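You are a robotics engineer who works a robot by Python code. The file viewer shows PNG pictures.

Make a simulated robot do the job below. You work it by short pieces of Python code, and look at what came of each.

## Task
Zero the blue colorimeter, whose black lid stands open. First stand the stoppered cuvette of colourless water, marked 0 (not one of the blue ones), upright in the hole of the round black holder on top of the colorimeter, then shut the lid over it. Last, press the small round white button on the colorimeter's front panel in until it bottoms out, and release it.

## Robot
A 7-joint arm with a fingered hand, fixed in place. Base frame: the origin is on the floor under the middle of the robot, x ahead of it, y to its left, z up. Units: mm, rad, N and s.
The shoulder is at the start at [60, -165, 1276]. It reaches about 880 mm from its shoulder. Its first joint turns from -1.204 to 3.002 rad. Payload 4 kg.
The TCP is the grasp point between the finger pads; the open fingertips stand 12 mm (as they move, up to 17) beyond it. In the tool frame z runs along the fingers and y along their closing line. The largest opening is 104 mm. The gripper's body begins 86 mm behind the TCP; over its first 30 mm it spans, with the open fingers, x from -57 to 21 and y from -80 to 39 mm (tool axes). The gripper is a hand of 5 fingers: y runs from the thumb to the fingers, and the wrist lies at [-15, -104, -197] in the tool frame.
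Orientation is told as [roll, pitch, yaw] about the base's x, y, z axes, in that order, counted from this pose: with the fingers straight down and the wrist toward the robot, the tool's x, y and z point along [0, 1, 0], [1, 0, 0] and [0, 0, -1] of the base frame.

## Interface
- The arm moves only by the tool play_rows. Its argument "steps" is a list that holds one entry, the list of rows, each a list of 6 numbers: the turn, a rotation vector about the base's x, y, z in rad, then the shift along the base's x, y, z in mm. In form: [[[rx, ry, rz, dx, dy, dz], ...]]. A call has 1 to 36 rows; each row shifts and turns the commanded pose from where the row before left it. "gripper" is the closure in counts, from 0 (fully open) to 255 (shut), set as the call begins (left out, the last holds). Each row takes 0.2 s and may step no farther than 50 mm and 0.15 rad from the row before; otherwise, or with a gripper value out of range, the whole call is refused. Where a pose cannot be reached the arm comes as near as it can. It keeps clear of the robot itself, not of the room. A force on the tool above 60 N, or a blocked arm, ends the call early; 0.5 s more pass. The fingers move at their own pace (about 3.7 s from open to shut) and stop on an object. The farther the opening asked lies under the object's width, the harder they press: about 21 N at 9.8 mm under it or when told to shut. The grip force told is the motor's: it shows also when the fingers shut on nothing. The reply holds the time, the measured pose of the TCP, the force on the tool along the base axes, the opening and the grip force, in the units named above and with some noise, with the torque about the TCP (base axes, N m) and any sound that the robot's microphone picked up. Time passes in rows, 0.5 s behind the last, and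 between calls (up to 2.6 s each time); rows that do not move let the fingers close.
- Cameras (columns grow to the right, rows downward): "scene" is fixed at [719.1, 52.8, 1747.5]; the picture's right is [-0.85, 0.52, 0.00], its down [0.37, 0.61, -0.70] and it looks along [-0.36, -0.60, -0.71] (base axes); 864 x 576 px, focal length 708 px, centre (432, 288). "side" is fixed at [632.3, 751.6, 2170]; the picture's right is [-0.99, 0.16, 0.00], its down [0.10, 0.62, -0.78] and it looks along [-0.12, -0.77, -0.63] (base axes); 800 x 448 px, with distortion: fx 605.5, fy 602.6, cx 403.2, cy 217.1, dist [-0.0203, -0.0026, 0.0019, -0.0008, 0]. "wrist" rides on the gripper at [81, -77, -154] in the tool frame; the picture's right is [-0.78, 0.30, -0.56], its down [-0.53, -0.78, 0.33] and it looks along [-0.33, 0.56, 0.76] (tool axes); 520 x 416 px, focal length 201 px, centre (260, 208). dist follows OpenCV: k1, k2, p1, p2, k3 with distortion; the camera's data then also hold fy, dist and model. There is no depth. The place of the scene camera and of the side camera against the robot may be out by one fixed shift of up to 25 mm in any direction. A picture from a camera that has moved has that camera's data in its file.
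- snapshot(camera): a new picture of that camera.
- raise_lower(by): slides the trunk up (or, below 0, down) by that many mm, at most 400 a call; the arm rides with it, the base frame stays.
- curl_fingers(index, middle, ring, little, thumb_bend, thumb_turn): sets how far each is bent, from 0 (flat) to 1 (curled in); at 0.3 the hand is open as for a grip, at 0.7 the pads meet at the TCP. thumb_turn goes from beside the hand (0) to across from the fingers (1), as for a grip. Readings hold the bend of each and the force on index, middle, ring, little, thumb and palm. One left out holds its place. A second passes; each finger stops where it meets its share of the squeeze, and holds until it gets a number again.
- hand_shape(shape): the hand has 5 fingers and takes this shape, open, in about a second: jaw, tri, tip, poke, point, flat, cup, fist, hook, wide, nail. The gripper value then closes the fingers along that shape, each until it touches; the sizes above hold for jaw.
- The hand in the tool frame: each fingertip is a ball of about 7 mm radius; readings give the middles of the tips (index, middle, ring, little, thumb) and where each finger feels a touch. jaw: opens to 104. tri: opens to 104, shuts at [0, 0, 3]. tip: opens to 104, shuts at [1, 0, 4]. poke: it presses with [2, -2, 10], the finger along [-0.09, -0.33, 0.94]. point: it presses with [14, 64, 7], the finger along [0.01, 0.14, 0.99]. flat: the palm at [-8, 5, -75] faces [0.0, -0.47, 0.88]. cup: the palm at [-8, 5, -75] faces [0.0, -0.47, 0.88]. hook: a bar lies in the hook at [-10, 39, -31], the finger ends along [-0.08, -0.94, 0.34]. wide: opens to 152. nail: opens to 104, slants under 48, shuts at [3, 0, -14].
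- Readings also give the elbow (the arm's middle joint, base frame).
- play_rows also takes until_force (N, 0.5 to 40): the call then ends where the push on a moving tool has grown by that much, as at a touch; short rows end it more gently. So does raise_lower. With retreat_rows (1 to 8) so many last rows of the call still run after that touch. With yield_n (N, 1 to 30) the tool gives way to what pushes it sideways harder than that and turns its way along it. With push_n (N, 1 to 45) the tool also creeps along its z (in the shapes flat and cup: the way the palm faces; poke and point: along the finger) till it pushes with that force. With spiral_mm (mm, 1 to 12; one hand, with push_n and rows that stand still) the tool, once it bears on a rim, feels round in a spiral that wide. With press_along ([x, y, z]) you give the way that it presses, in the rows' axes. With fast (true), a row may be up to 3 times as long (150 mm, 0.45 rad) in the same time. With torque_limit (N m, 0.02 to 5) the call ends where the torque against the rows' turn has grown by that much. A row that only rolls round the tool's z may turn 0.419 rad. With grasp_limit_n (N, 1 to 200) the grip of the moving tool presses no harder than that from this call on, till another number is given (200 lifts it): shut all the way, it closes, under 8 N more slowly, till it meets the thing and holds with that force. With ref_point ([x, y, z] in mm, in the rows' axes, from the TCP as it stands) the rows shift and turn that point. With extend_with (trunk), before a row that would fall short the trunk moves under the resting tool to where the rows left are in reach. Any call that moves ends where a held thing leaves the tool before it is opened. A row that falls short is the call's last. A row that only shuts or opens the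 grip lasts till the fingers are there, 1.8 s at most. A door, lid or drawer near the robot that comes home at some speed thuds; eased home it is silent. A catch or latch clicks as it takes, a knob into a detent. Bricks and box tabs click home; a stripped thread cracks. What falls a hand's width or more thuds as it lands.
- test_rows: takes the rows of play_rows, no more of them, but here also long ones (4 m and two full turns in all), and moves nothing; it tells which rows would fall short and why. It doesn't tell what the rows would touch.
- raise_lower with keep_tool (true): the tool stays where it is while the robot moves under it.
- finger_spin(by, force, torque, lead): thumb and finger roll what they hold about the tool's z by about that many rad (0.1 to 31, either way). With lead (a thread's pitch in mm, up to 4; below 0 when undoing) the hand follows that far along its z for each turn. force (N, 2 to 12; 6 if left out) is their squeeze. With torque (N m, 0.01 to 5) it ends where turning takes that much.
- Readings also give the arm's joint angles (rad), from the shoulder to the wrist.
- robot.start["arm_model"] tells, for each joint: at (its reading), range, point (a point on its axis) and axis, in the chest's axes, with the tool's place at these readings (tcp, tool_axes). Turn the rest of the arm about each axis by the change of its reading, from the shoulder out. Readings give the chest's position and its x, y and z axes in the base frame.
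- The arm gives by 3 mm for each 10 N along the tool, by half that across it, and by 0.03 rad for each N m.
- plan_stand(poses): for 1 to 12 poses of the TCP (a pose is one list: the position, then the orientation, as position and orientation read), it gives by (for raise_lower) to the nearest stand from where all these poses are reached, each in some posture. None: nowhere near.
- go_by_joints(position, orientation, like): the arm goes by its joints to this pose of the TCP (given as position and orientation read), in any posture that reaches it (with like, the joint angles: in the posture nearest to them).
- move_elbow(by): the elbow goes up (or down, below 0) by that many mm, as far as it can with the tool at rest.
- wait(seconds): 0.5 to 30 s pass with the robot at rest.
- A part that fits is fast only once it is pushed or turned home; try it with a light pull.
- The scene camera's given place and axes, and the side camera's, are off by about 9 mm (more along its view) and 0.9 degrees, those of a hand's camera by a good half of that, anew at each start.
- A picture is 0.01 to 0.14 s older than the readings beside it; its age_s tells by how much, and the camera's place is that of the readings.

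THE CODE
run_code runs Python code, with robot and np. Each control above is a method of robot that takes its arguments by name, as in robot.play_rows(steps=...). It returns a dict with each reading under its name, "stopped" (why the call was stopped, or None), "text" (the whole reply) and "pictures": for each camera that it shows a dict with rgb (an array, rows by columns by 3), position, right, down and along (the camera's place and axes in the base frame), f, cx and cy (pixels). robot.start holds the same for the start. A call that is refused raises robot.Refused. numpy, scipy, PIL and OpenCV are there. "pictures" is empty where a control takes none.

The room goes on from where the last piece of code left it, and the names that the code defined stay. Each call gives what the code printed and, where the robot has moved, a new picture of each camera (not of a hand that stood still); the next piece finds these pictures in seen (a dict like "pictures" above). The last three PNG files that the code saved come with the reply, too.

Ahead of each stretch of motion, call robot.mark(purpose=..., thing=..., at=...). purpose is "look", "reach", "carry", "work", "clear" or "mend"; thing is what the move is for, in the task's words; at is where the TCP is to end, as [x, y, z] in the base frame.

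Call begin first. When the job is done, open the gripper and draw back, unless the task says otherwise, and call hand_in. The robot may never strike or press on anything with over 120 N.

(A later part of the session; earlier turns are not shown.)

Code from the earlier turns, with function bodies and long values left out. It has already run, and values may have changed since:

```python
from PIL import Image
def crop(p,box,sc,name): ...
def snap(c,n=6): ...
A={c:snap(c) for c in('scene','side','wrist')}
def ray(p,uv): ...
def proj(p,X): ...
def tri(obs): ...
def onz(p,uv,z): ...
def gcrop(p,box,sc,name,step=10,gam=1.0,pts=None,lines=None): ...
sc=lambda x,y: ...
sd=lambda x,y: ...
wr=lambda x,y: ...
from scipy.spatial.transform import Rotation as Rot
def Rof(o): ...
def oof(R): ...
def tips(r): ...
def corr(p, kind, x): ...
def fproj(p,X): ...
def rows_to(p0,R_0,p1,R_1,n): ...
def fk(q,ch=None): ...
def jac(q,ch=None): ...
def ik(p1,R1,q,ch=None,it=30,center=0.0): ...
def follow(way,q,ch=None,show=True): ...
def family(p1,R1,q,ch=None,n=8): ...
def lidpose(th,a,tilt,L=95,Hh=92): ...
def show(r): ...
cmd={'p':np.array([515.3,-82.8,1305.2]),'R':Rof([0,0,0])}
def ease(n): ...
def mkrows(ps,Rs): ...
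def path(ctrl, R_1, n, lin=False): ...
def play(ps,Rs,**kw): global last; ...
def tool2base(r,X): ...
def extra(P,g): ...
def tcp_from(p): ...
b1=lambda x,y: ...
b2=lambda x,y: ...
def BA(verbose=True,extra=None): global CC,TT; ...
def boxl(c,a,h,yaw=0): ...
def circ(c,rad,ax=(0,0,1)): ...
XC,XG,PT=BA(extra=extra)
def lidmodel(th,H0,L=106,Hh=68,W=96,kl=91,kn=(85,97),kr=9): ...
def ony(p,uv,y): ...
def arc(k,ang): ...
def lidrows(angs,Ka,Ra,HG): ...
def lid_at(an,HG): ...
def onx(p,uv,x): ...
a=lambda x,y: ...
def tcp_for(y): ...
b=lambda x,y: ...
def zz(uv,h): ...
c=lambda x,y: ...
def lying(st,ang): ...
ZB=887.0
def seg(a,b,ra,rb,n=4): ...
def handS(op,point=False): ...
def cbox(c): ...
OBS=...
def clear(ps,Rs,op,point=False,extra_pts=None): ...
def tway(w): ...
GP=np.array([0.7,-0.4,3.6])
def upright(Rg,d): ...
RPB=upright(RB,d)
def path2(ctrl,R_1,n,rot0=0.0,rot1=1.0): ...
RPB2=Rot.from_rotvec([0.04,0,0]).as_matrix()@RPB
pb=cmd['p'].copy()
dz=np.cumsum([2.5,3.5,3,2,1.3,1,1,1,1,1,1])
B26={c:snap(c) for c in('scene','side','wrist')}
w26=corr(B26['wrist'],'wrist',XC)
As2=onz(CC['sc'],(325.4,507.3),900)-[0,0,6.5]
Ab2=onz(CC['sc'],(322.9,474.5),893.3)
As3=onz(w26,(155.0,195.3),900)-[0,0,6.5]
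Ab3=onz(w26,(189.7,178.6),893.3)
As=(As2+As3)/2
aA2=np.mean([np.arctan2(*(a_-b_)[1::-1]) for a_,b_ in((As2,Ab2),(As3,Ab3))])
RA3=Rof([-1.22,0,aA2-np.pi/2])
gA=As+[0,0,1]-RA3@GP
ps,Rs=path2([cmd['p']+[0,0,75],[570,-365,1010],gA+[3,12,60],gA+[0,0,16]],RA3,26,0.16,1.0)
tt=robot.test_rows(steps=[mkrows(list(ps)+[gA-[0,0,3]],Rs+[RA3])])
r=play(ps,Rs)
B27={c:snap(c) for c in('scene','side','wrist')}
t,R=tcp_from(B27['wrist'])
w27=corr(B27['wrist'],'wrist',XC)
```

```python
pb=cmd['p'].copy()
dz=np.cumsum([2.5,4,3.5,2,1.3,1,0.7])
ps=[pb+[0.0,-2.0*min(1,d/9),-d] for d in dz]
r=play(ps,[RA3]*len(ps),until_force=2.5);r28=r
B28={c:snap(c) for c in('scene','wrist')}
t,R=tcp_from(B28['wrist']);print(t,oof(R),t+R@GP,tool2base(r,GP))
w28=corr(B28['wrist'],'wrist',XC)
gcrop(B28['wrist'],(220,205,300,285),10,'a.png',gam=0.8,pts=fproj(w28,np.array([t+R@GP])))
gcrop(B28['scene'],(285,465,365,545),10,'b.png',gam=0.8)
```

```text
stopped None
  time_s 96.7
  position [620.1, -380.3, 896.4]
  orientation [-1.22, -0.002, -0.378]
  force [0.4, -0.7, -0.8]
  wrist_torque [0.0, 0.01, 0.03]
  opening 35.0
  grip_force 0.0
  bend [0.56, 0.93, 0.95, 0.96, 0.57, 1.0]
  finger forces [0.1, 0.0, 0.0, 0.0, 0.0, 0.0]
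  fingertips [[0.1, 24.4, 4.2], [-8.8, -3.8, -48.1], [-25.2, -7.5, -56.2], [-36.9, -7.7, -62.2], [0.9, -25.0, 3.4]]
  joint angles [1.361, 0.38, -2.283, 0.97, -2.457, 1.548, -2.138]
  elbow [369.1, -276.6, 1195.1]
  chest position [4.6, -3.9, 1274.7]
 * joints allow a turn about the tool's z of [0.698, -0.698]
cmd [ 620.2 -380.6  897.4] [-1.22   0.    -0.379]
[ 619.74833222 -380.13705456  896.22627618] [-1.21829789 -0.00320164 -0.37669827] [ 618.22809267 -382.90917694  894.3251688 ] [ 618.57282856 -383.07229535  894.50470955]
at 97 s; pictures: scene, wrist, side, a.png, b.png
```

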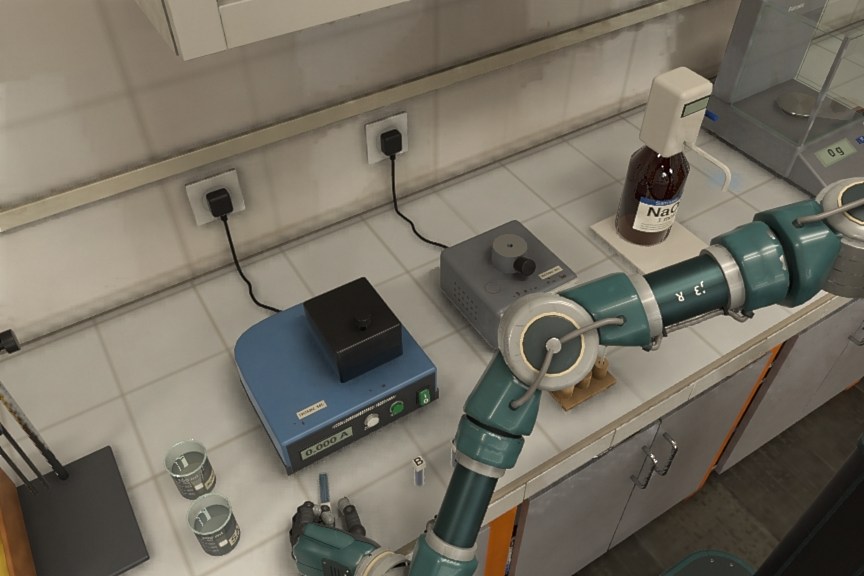

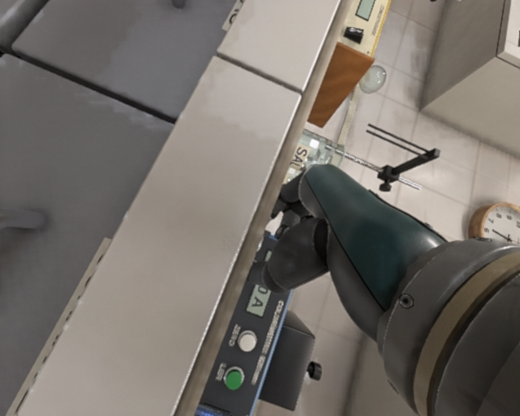

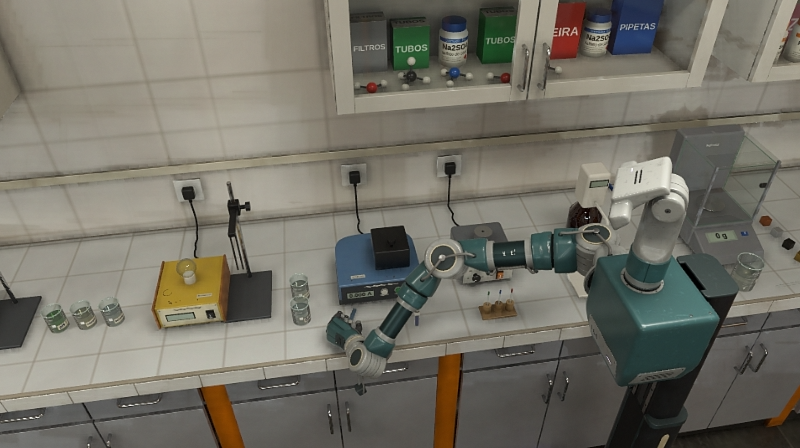

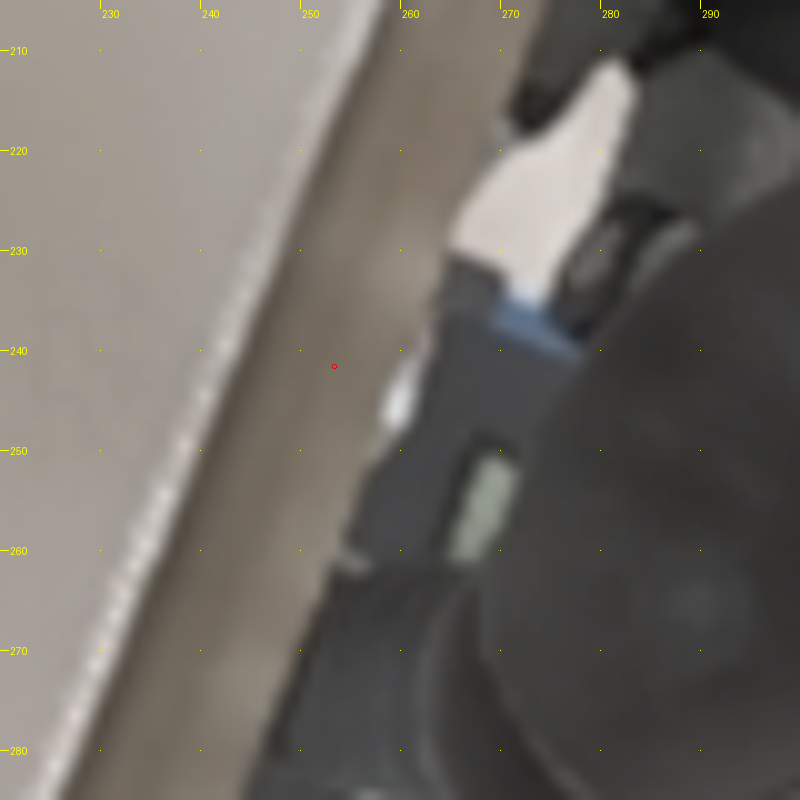

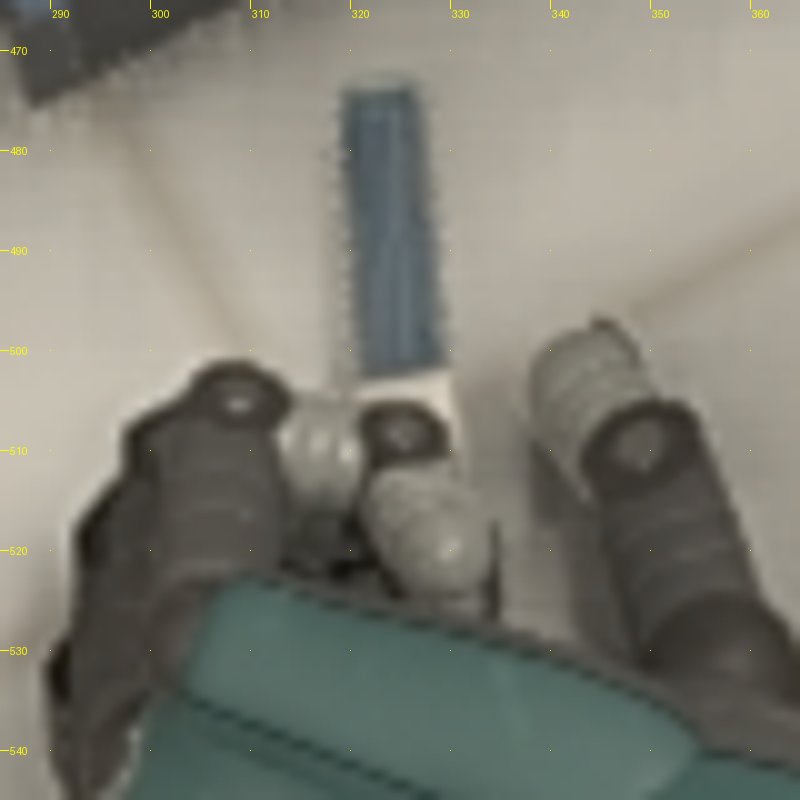

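```python
r=play([cmd['p']+[0.2,0.6,0]]*5,[RA3]*5,gripper=255,grasp_limit_n=6);r29=r
assert min(r['finger forces'][0],r['finger forces'][4])>1.2 and r['opening']>7
S29=snap('scene');gcrop(S29,(285,465,365,545),10,'c.png',gam=0.8)
d=np.array([np.cos(aA2),np.sin(aA2),0])
RPA=upright(RA3,d);print(oof(RPA))
st_t=RA3.T@(As-np.array([620,-379.9,896.3]));d_t=RA3.T@d
PA=np.array([548,-351,ZB+51.5])-RPA@st_t
cvA=np.array([np.r_[st_t-k*d_t,6.5] for k in(0,15,30,47)])
ps,Rs=path2([cmd['p']+[0,0,65],PA+[30,-5,36],PA+[0,0,13]],RPA,28,0.05,1.0)
cl=clear(ps[3:],Rs[3:],13,extra_pts=cvA);print(cl,clear([PA],[RPA],33))
tt=robot.test_rows(steps=[mkrows(list(ps)+[PA],Rs+[RPA])]);mx=max(np.linalg.norm(r_[:3]) for r_ in mkrows(ps,Rs));print(tt['text'],mx)
assert tt['text'].startswith('every') and mx<0.15 and min(v[0] for v in cl.values())>3
robot.mark(purpose='mend',thing='blue cuvette A, stand it up in its place',at=PA.round(1).tolist())
r=play(ps,Rs);r30=r
B30={c:snap(c) for c in('scene','side','wrist')}
t,R=tcp_from(B30['wrist']);print(t,oof(R))
w30=corr(B30['wrist'],'wrist',XC)
tp=(t+np.array(r['position']))/2+R@(st_t+5.7*d_t);print(tp)
Ls=boxl(tp,13,11)+[circ(tp-[0,0,57],6.3)]
gcrop(B30['wrist'],(225,220,275,275),16,'a.png',gam=0.8,lines=[fproj(w30,L) for L in Ls])
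gcrop(B30['scene'],(360,455,410,515),16,'b.png',gam=0.8,lines=[fproj(CC['sc'],L) for L in Ls])
```

```text
stopped None
  time_s 99.1
  position [621.0, -379.5, 896.7]
  orientation [-1.22, -0.002, -0.378]
  force [-0.8, 0.1, 0.0]
  wrist_torque [-0.04, 0.01, -0.01]
  opening 9.7
  grip_force 6.0
  bend [0.65, 0.99, 1.0, 1.0, 0.67, 1.0]
  finger forces [5.7, 0.0, 0.1, 0.1, 5.6, 0.0]
  fingertips [[1.5, 11.4, 3.9], [-8.0, -3.7, -55.9], [-25.2, -5.9, -62.4], [-37.0, -6.9, -67.6], [0.0, -12.1, 2.8]]
  joint angles [1.361, 0.379, -2.283, 0.97, -2.457, 1.55, -2.138]
  elbow [369.1, -276.6, 1195.1]
  chest position [4.5, -3.8, 1274.7]
 * mean force [-0.02, 0.17, 0.08]
 * touch [[1.9, 8.1, 3.5], None, None, None, [-0.8, -6.0, 2.5]]
 * joints allow a turn about the tool's z of [0.698, -0.698]
cmd [ 620.4 -380.   897.4] [-1.22   0.    -0.379]
[ 0.35079633  0.         -1.57079633]
{'C': (49.4, 25), 'meter': (18.0, 1), 'ctl': (51.7, 25), 'lid': (98.2, 25), 'beak': (42.1, 3), 'bench': (5.7, 1), 'capil': (182.8, 25), 'B': (21.9, 25)} {'C': (43.6, 1), 'meter': (44.6, 1), 'ctl': (44.4, 1), 'lid': (92.2, 1), 'beak': (160.7, 1), 'bench': (41.6, 1), 'capil': (176.9, 1), 'B': (10.2, 1)}
every row is in reach
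fingertips at the last pose, as now bent (base frame): [[547.0, -364.0, 937.0], [518.0, -349.0, 990.0], [500.0, -346.0, 991.0], [486.0, -345.0, 992.0], [546.0, -340.0, 937.0]] 0.11157494092310319
stopped None
  time_s 104.9
  position [546.1, -350.9, 953.6]
  orientation [0.352, 0.002, -1.568]
  force [-1.0, -0.2, -0.5]
  wrist_torque [0.0, 0.03, -0.02]
  opening 8.7
  grip_force 6.1
  bend [0.65, 1.0, 1.0, 1.0, 0.67, 1.0]
  finger forces [5.3, 0.1, 0.0, 0.0, 5.4, 0.0]
  fingertips [[1.5, 11.4, 3.9], [-8.5, -2.6, -57.8], [-24.8, -5.1, -66.4], [-36.8, -5.0, -70.0], [0.0, -12.1, 2.8]]
  joint angles [1.412, 1.058, -1.796, 1.841, -2.412, 1.569, -0.518]
  elbow [241.0, -448.7, 1240.8]
  chest position [2.8, -4.1, 1274.8]
 * touch [[1.2, 7.4, 4.4], None, None, None, [-0.4, -6.0, 3.1]]
 * joints allow a turn about the tool's z of [4.014, -0.698]
cmd [ 545.2 -351.8  953.3] [ 0.351  0.    -1.571]
[ 544.73476469 -350.67851115  952.52736088] [ 0.35111795  0.00115013 -1.56748806]
[ 548.21365411 -350.03228623  956.91818303]
at 105 s; pictures: scene, wrist, side, c.png, a.png, b.png
```

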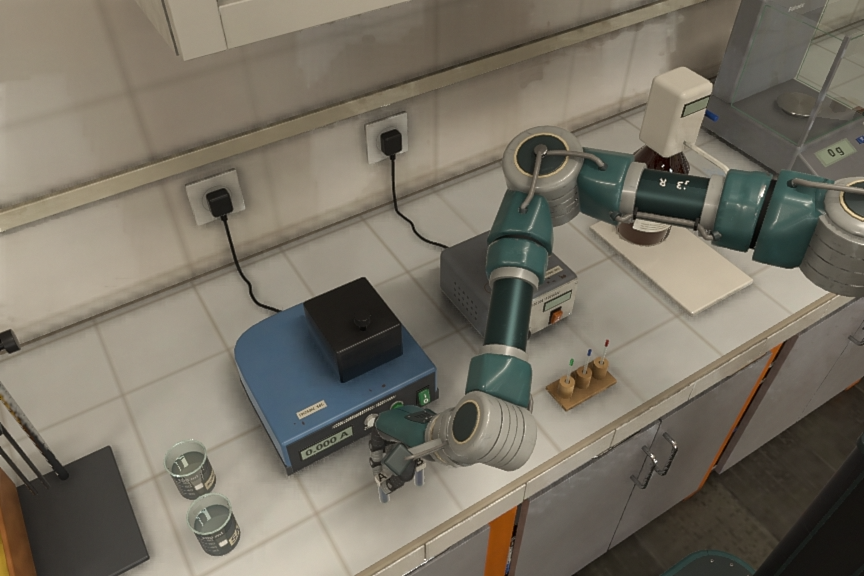

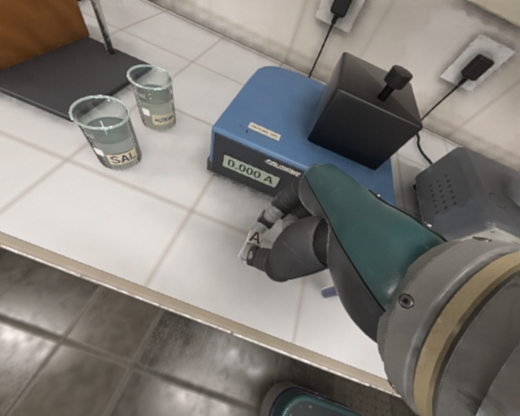

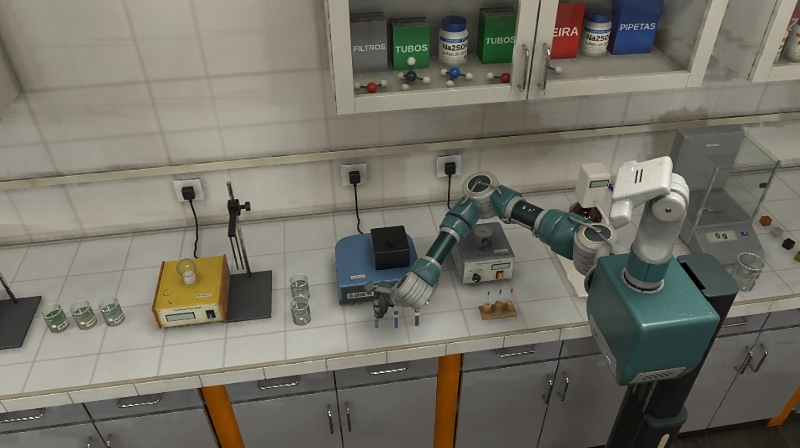

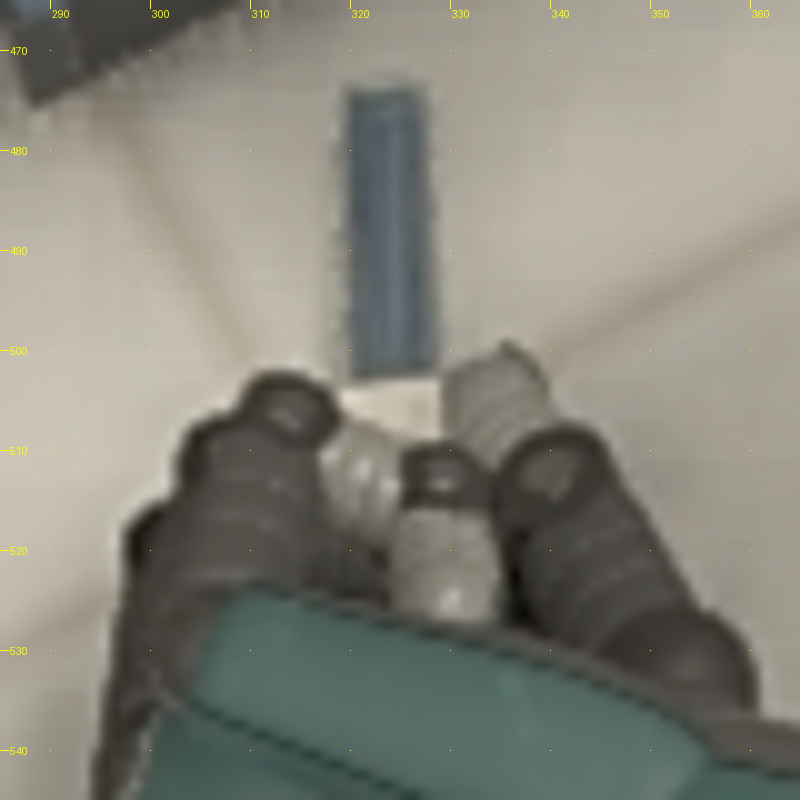

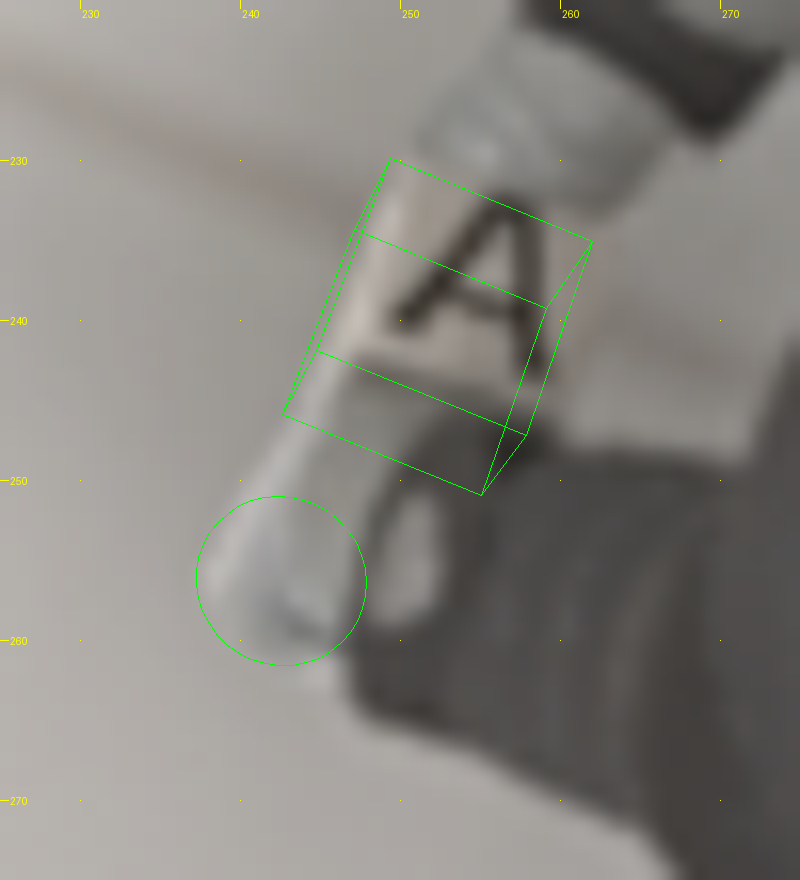

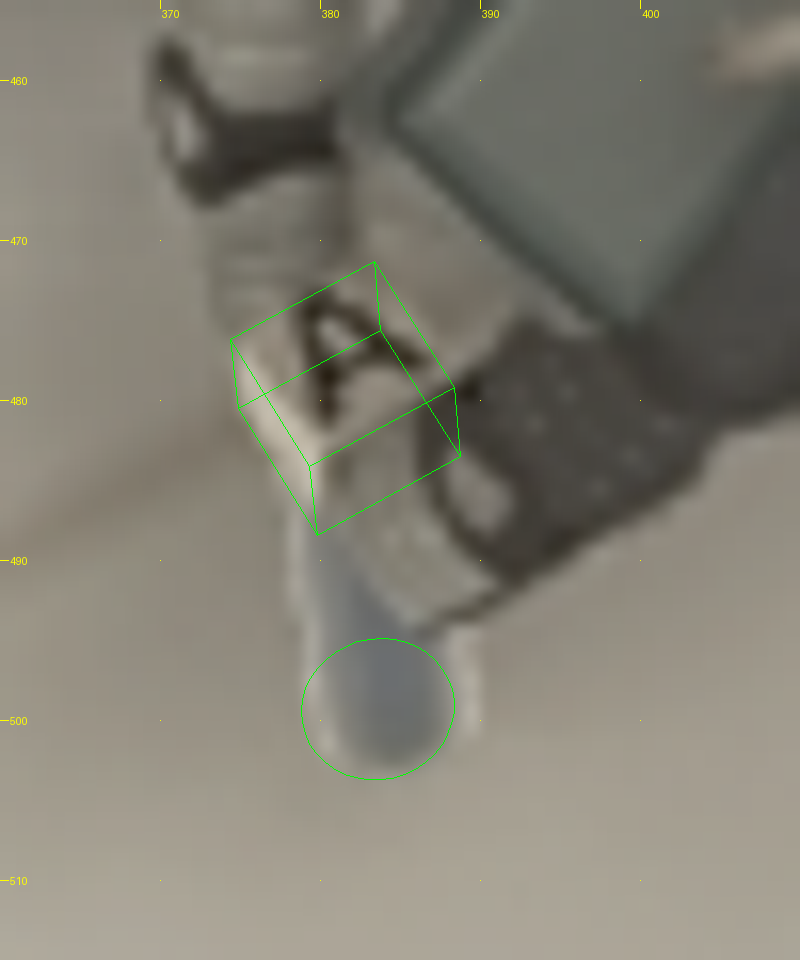

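```python
pb=cmd['p'].copy()
dz=np.cumsum([2.5,3.5,3,2,1.3,1,1,1,1,1,1])
ps=[pb+[0,0.5*min(1,d/9),-d] for d in dz]
Rs=[Rot.from_rotvec([-0.032*min(1,d/9),0,0]).as_matrix()@RPA for d in dz];RPA2=Rs[-1]
r=play(ps,Rs,until_force=1.5);r31=r
B31={c:snap(c) for c in('scene','side','wrist')}
t,R=tcp_from(B31['wrist']);print(t,oof(R))
tp=(t+np.array(r['position']))/2+R@(st_t+5.7*d_t);print(tp)
gcrop(B31['wrist'],(225,220,275,275),12,'a.png',gam=0.8)
im=np.hstack([B31['scene']['rgb'][450:515,365:435],A['scene']['rgb'][450:515,365:435]])
gcrop(im,(0,0,140,65),10,'b.png',gam=0.8)
im=np.hstack([B31['side']['rgb'][300:340,365:425],A['side']['rgb'][300:340,365:425]])
gcrop(im,(0,0,120,40),12,'c.png',gam=0.8)
```

```text
stopped stopped in row 8: the force on the tool changed by as much as was asked; the commanded pose now lies on the row's line, as far along as the tool got
  time_s 107.0
  position [544.6, -351.8, 940.8]
  orientation [0.349, -0.031, -1.566]
  force [0.7, 0.3, 0.5]
  wrist_torque [-0.02, -0.02, -0.05]
  opening 10.8
  grip_force 6.3
  bend [0.65, 1.0, 1.0, 1.0, 0.66, 1.0]
  finger forces [5.5, 0.0, 0.0, 0.0, 5.7, 0.1]
  fingertips [[1.5, 11.4, 3.9], [-8.5, -2.6, -57.8], [-24.8, -5.1, -66.4], [-36.8, -5.0, -70.0], [1.2, -11.8, 1.4]]
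  joint angles [1.388, 1.033, -1.813, 1.824, -2.447, 1.576, -0.497]
  elbow [246.5, -450.0, 1236.5]
  chest position [2.8, -4.0, 1274.8]
 * touch [[1.1, 6.8, 4.0], None, None, None, [1.9, -5.3, 3.8]]
 * joints allow a turn about the tool's z of [4.014, -0.698]
 * stopped in row 8 the force on the tool changed by as much as was asked; the commanded pose now lies on the row's line, as far along as the tool got
cmd [ 544.6 -351.8  940.8] [ 0.349 -0.031 -1.566]
[ 545.78227667 -351.96074785  938.98839607] [ 0.35104706 -0.03109524 -1.56941715]
[ 547.98896749 -351.00492654  943.72239245]
at 107 s; pictures: scene, wrist, side, a.png, b.png, c.png
```

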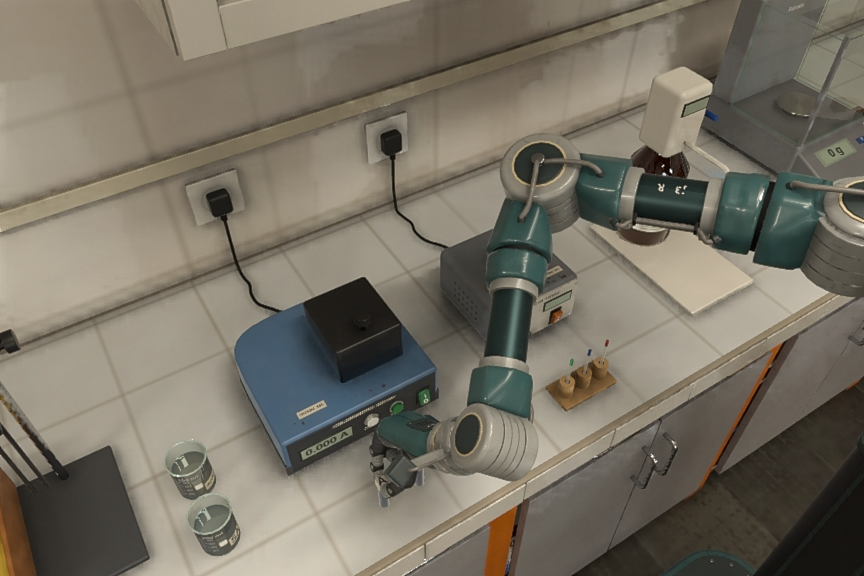

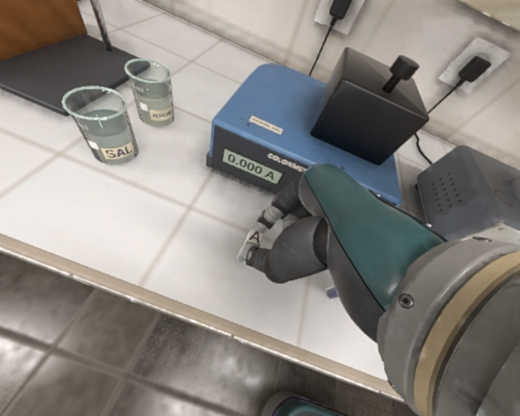

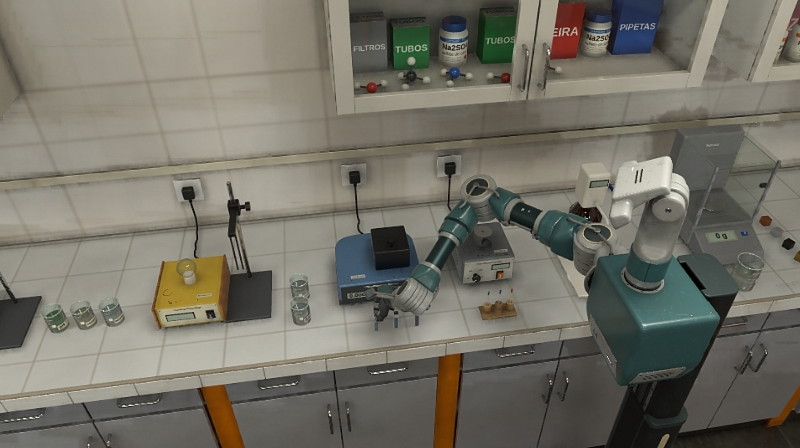

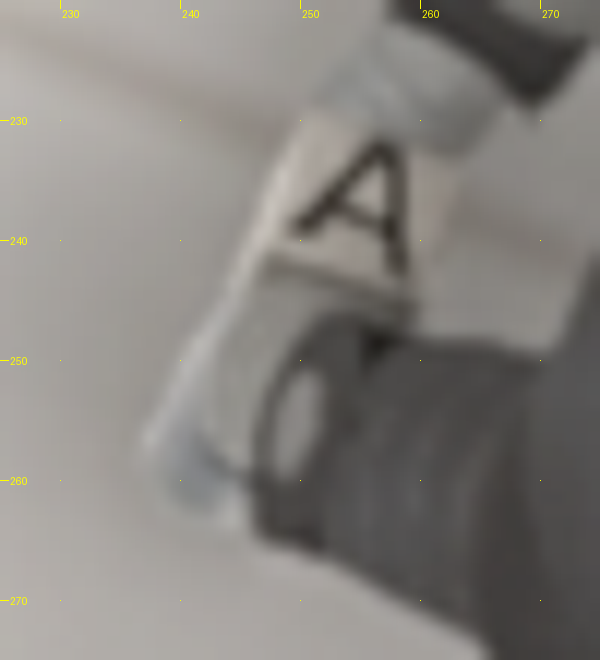

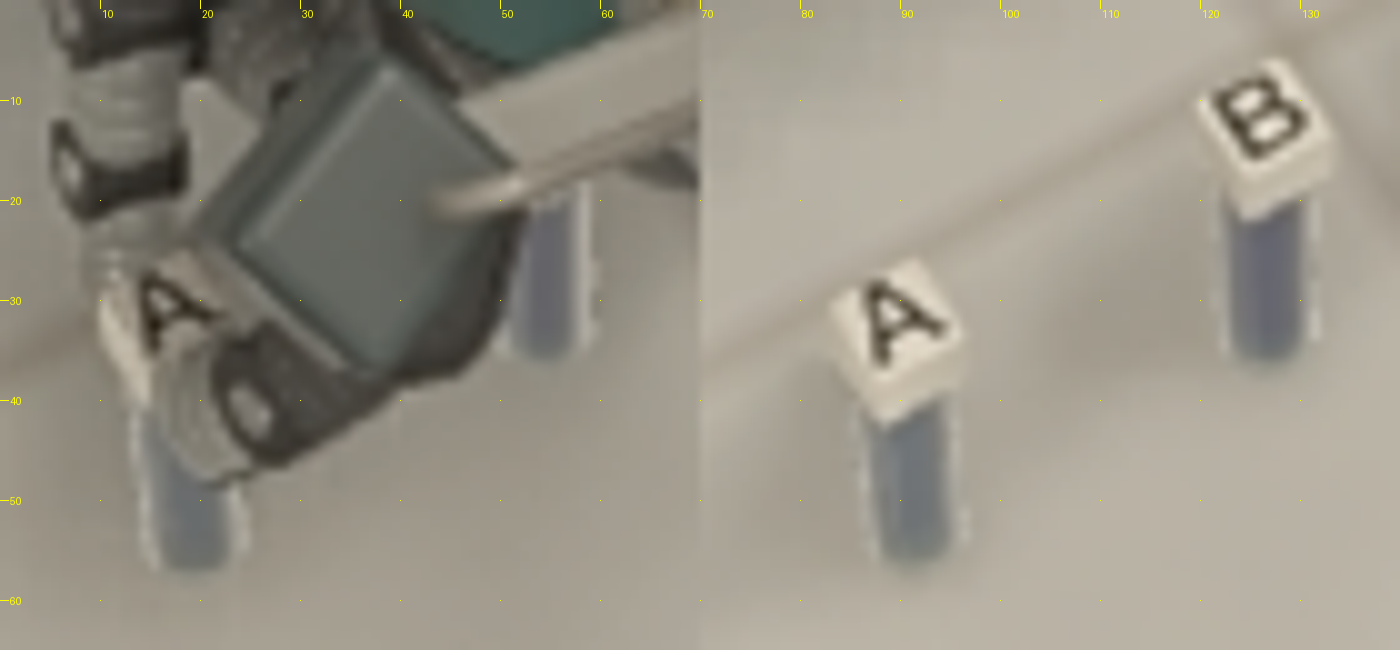

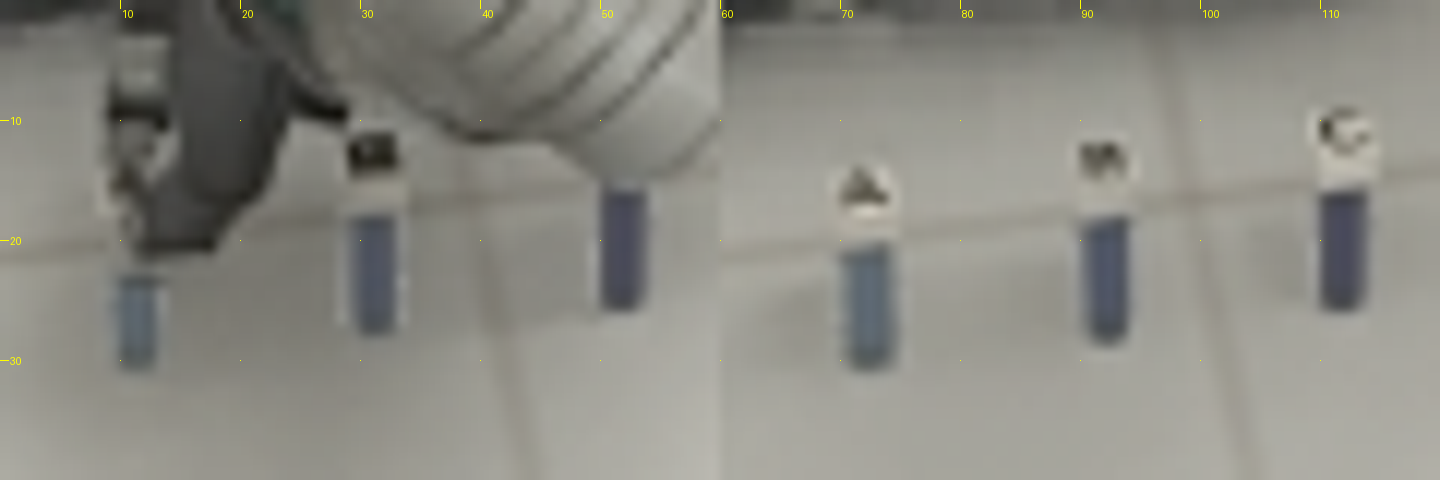

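```python
cmd['p']=np.array([545.2,-351.8,940.0]);cmd['R']=RPA2.copy()
OBS['A']=cbox([548,-351])
END=np.array([545,-200,1130.]);RE=Rof([0,0,-0.6])
ps,Rs=path2([cmd['p']+[0,0,120],[545,-300,1110],END],RE,18,0.2,1.0)
cl=clear(ps,Rs,34);print(cl,clear(ps[1:],Rs[1:],104))
tt=robot.test_rows(steps=[mkrows(ps,Rs)]);print(tt['text'])
assert tt['text'].startswith('every') and min(v[0] for v in cl.values())>6
robot.mark(purpose='clear',thing='blue cuvette A, standing again',at=END.tolist())
r=play([cmd['p']]*2,[cmd['R']]*2,gripper=172)
assert r['opening']>28
r=play(ps,Rs,gripper=0)
E={c:snap(c) for c in('scene','side','wrist')}
im=np.hstack([E['scene']['rgb'][260:560,150:480],A['scene']['rgb'][260:560,150:480]])
Image.fromarray(im).resize((1650,750),Image.BICUBIC).save('a.png')
gcrop(E['side'],(280,210,530,345),5,'b.png',step=20)
```

```text
{'C': (44.6, 1), 'meter': (45.5, 1), 'ctl': (46.4, 1), 'lid': (92.9, 1), 'beak': (160.6, 1), 'bench': (42.5, 1), 'capil': (177.8, 1), 'B': (11.9, 1), 'A': (8.1, 1)} {'C': (47.2, 1), 'meter': (25.0, 1), 'ctl': (26.9, 1), 'lid': (72.1, 1), 'beak': (160.4, 1), 'bench': (47.5, 1), 'capil': (180.5, 1), 'B': (17.6, 1), 'A': (22.4, 1)}
every row is in reach
fingertips at the last pose, as now bent (base frame): [[555.0, -206.0, 1127.0], [539.0, -206.0, 1189.0], [527.0, -218.0, 1197.0], [520.0, -228.0, 1201.0], [536.0, -192.0, 1129.0]]
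stopped None
  time_s 108.8
  position [544.6, -351.8, 940.6]
  orientation [0.349, -0.031, -1.566]
  force [-0.7, -0.4, 0.2]
  wrist_torque [-0.03, 0.01, -0.01]
  opening 34.9
  grip_force 0.1
  bend [0.56, 0.93, 0.96, 0.96, 0.56, 1.0]
  finger forces [0.0, 0.0, 0.0, 0.0, 0.0, 0.0]
  fingertips [[0.9, 24.8, 3.8], [-8.3, -2.7, -47.6], [-24.5, -7.0, -57.1], [-35.7, -8.3, -62.4], [0.4, -25.1, 3.0]]
  joint angles [1.388, 1.033, -1.813, 1.824, -2.447, 1.578, -0.496]
  elbow [246.5, -450.0, 1236.5]
  chest position [2.9, -4.1, 1274.8]
 * mean force [0.08, 0.08, 0.21]
 * joints allow a turn about the tool's z of [4.014, -0.698]
cmd [ 545.2 -351.8  940. ] [ 0.351 -0.032 -1.571]
stopped None
  time_s 112.8
  position [544.3, -199.7, 1129.6]
  orientation [-0.002, -0.005, -0.603]
  force [-0.2, -0.1, -0.9]
  wrist_torque [0.0, 0.0, -0.02]
  opening 97.7
  grip_force 0.0
  bend [0.31, 0.93, 0.95, 0.96, 0.34, 0.97]
  finger forces [0.0, 0.1, 0.1, 0.1, 0.0, 0.1]
  fingertips [[-0.3, 56.8, 2.7], [-8.3, -2.7, -47.6], [-24.5, -7.0, -57.1], [-35.7, -8.3, -62.4], [-0.1, -58.3, 2.2]]
  joint angles [1.777, 0.916, -1.653, 2.0, -2.072, 1.658, -1.496]
  elbow [278.3, -422.3, 1320.5]
  chest position [4.0, -2.9, 1275.7]
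 * joints allow a turn about the tool's z of [4.887, -1.222]
cmd [ 545. -200. 1130.] [ 0.   0.  -0.6]
at 116 s; pictures: scene, wrist, side, a.png, b.png
```

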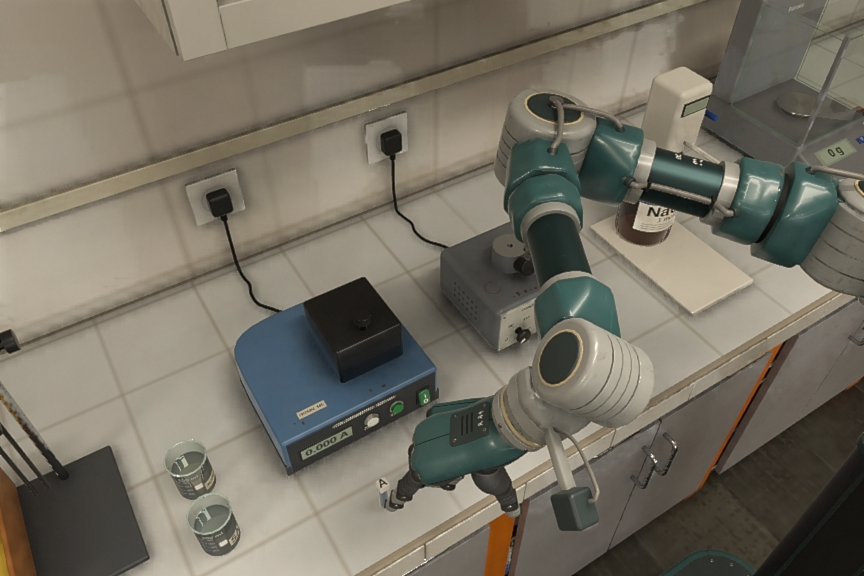

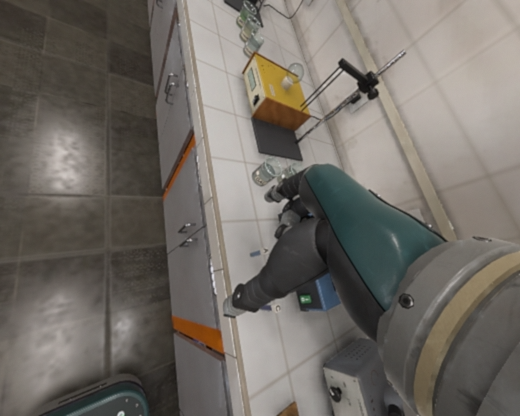

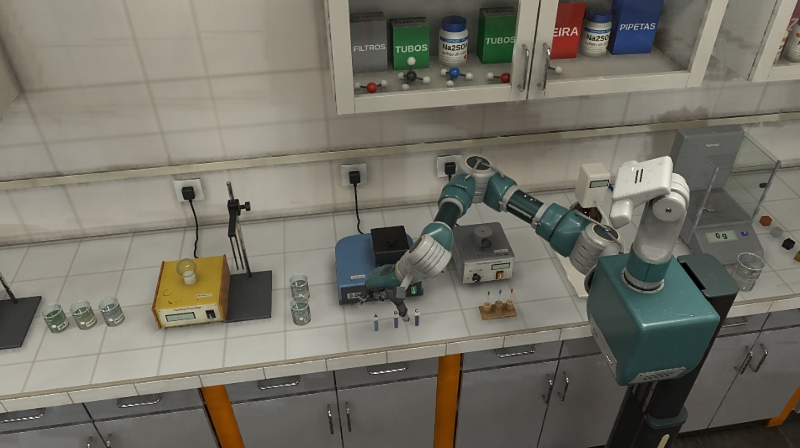

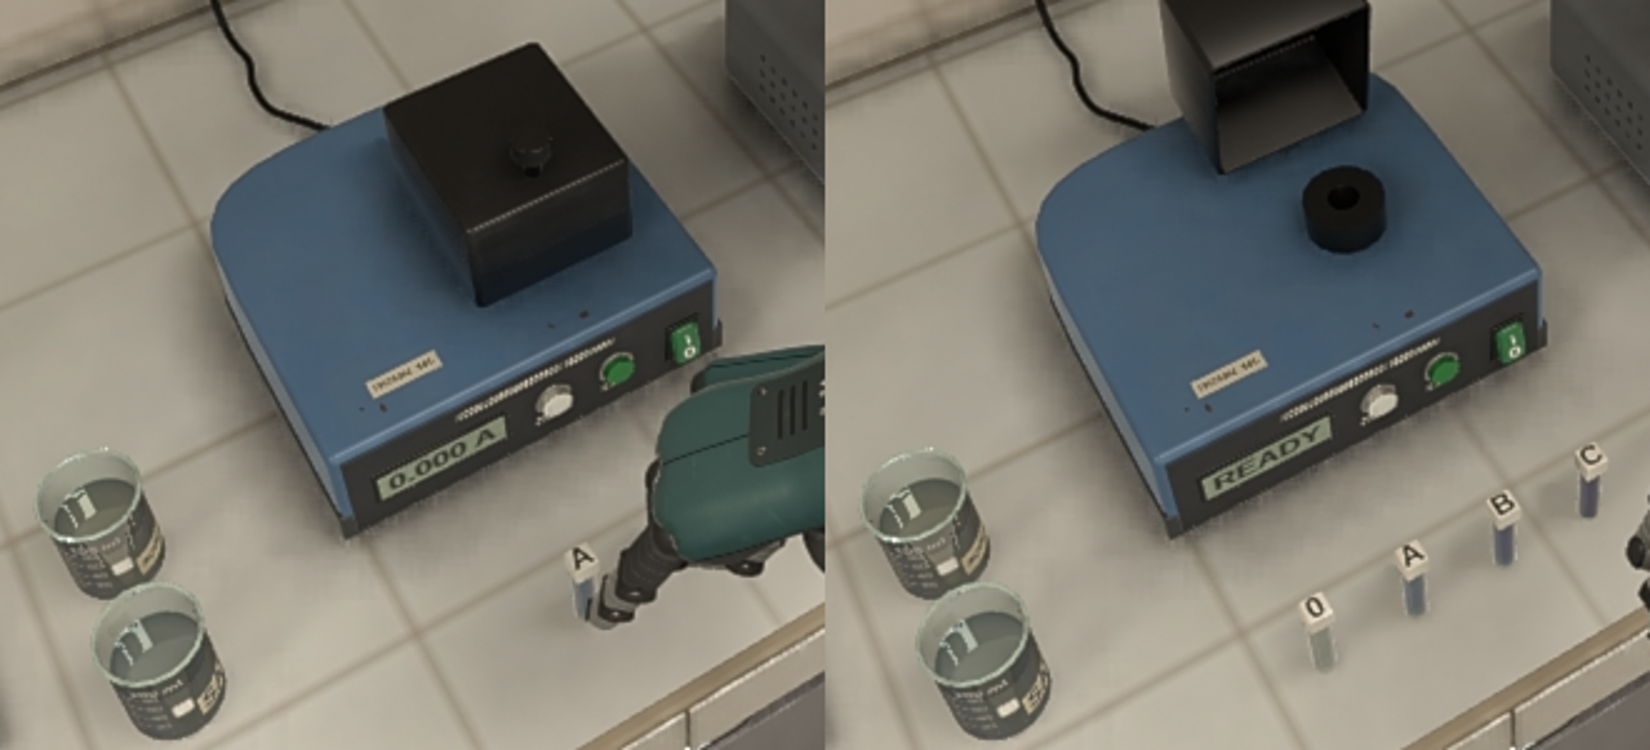

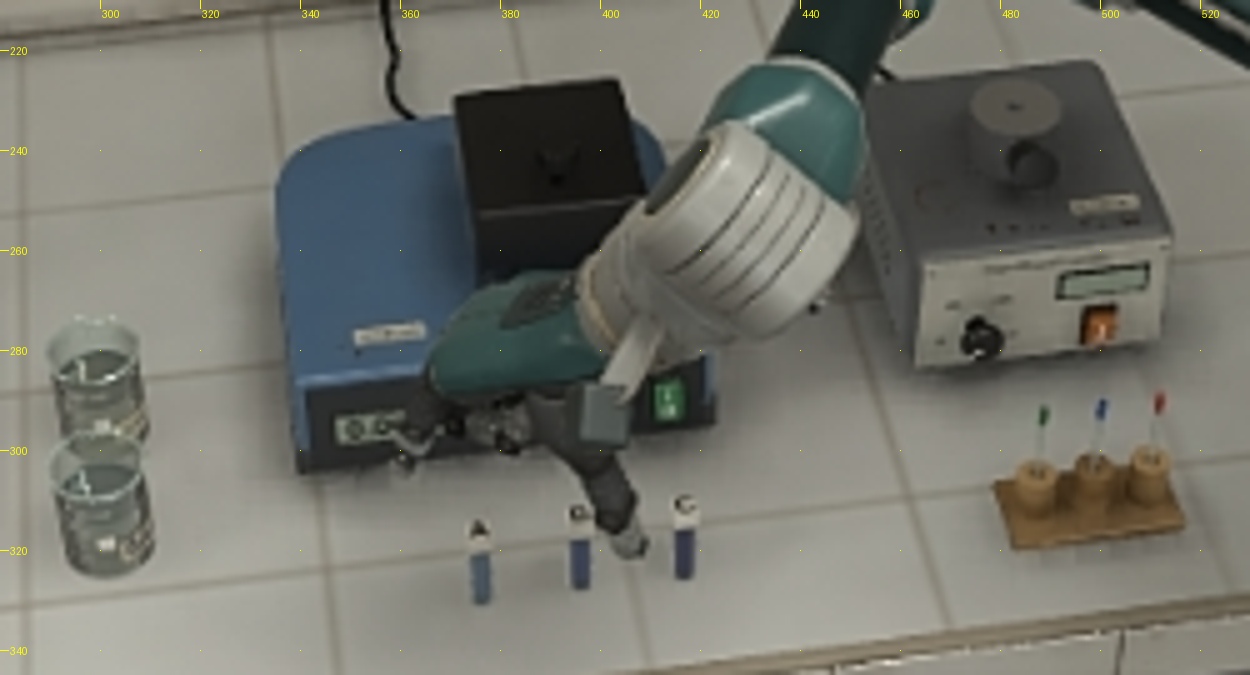

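Request:
hand_in()

```text
Handed in.
```

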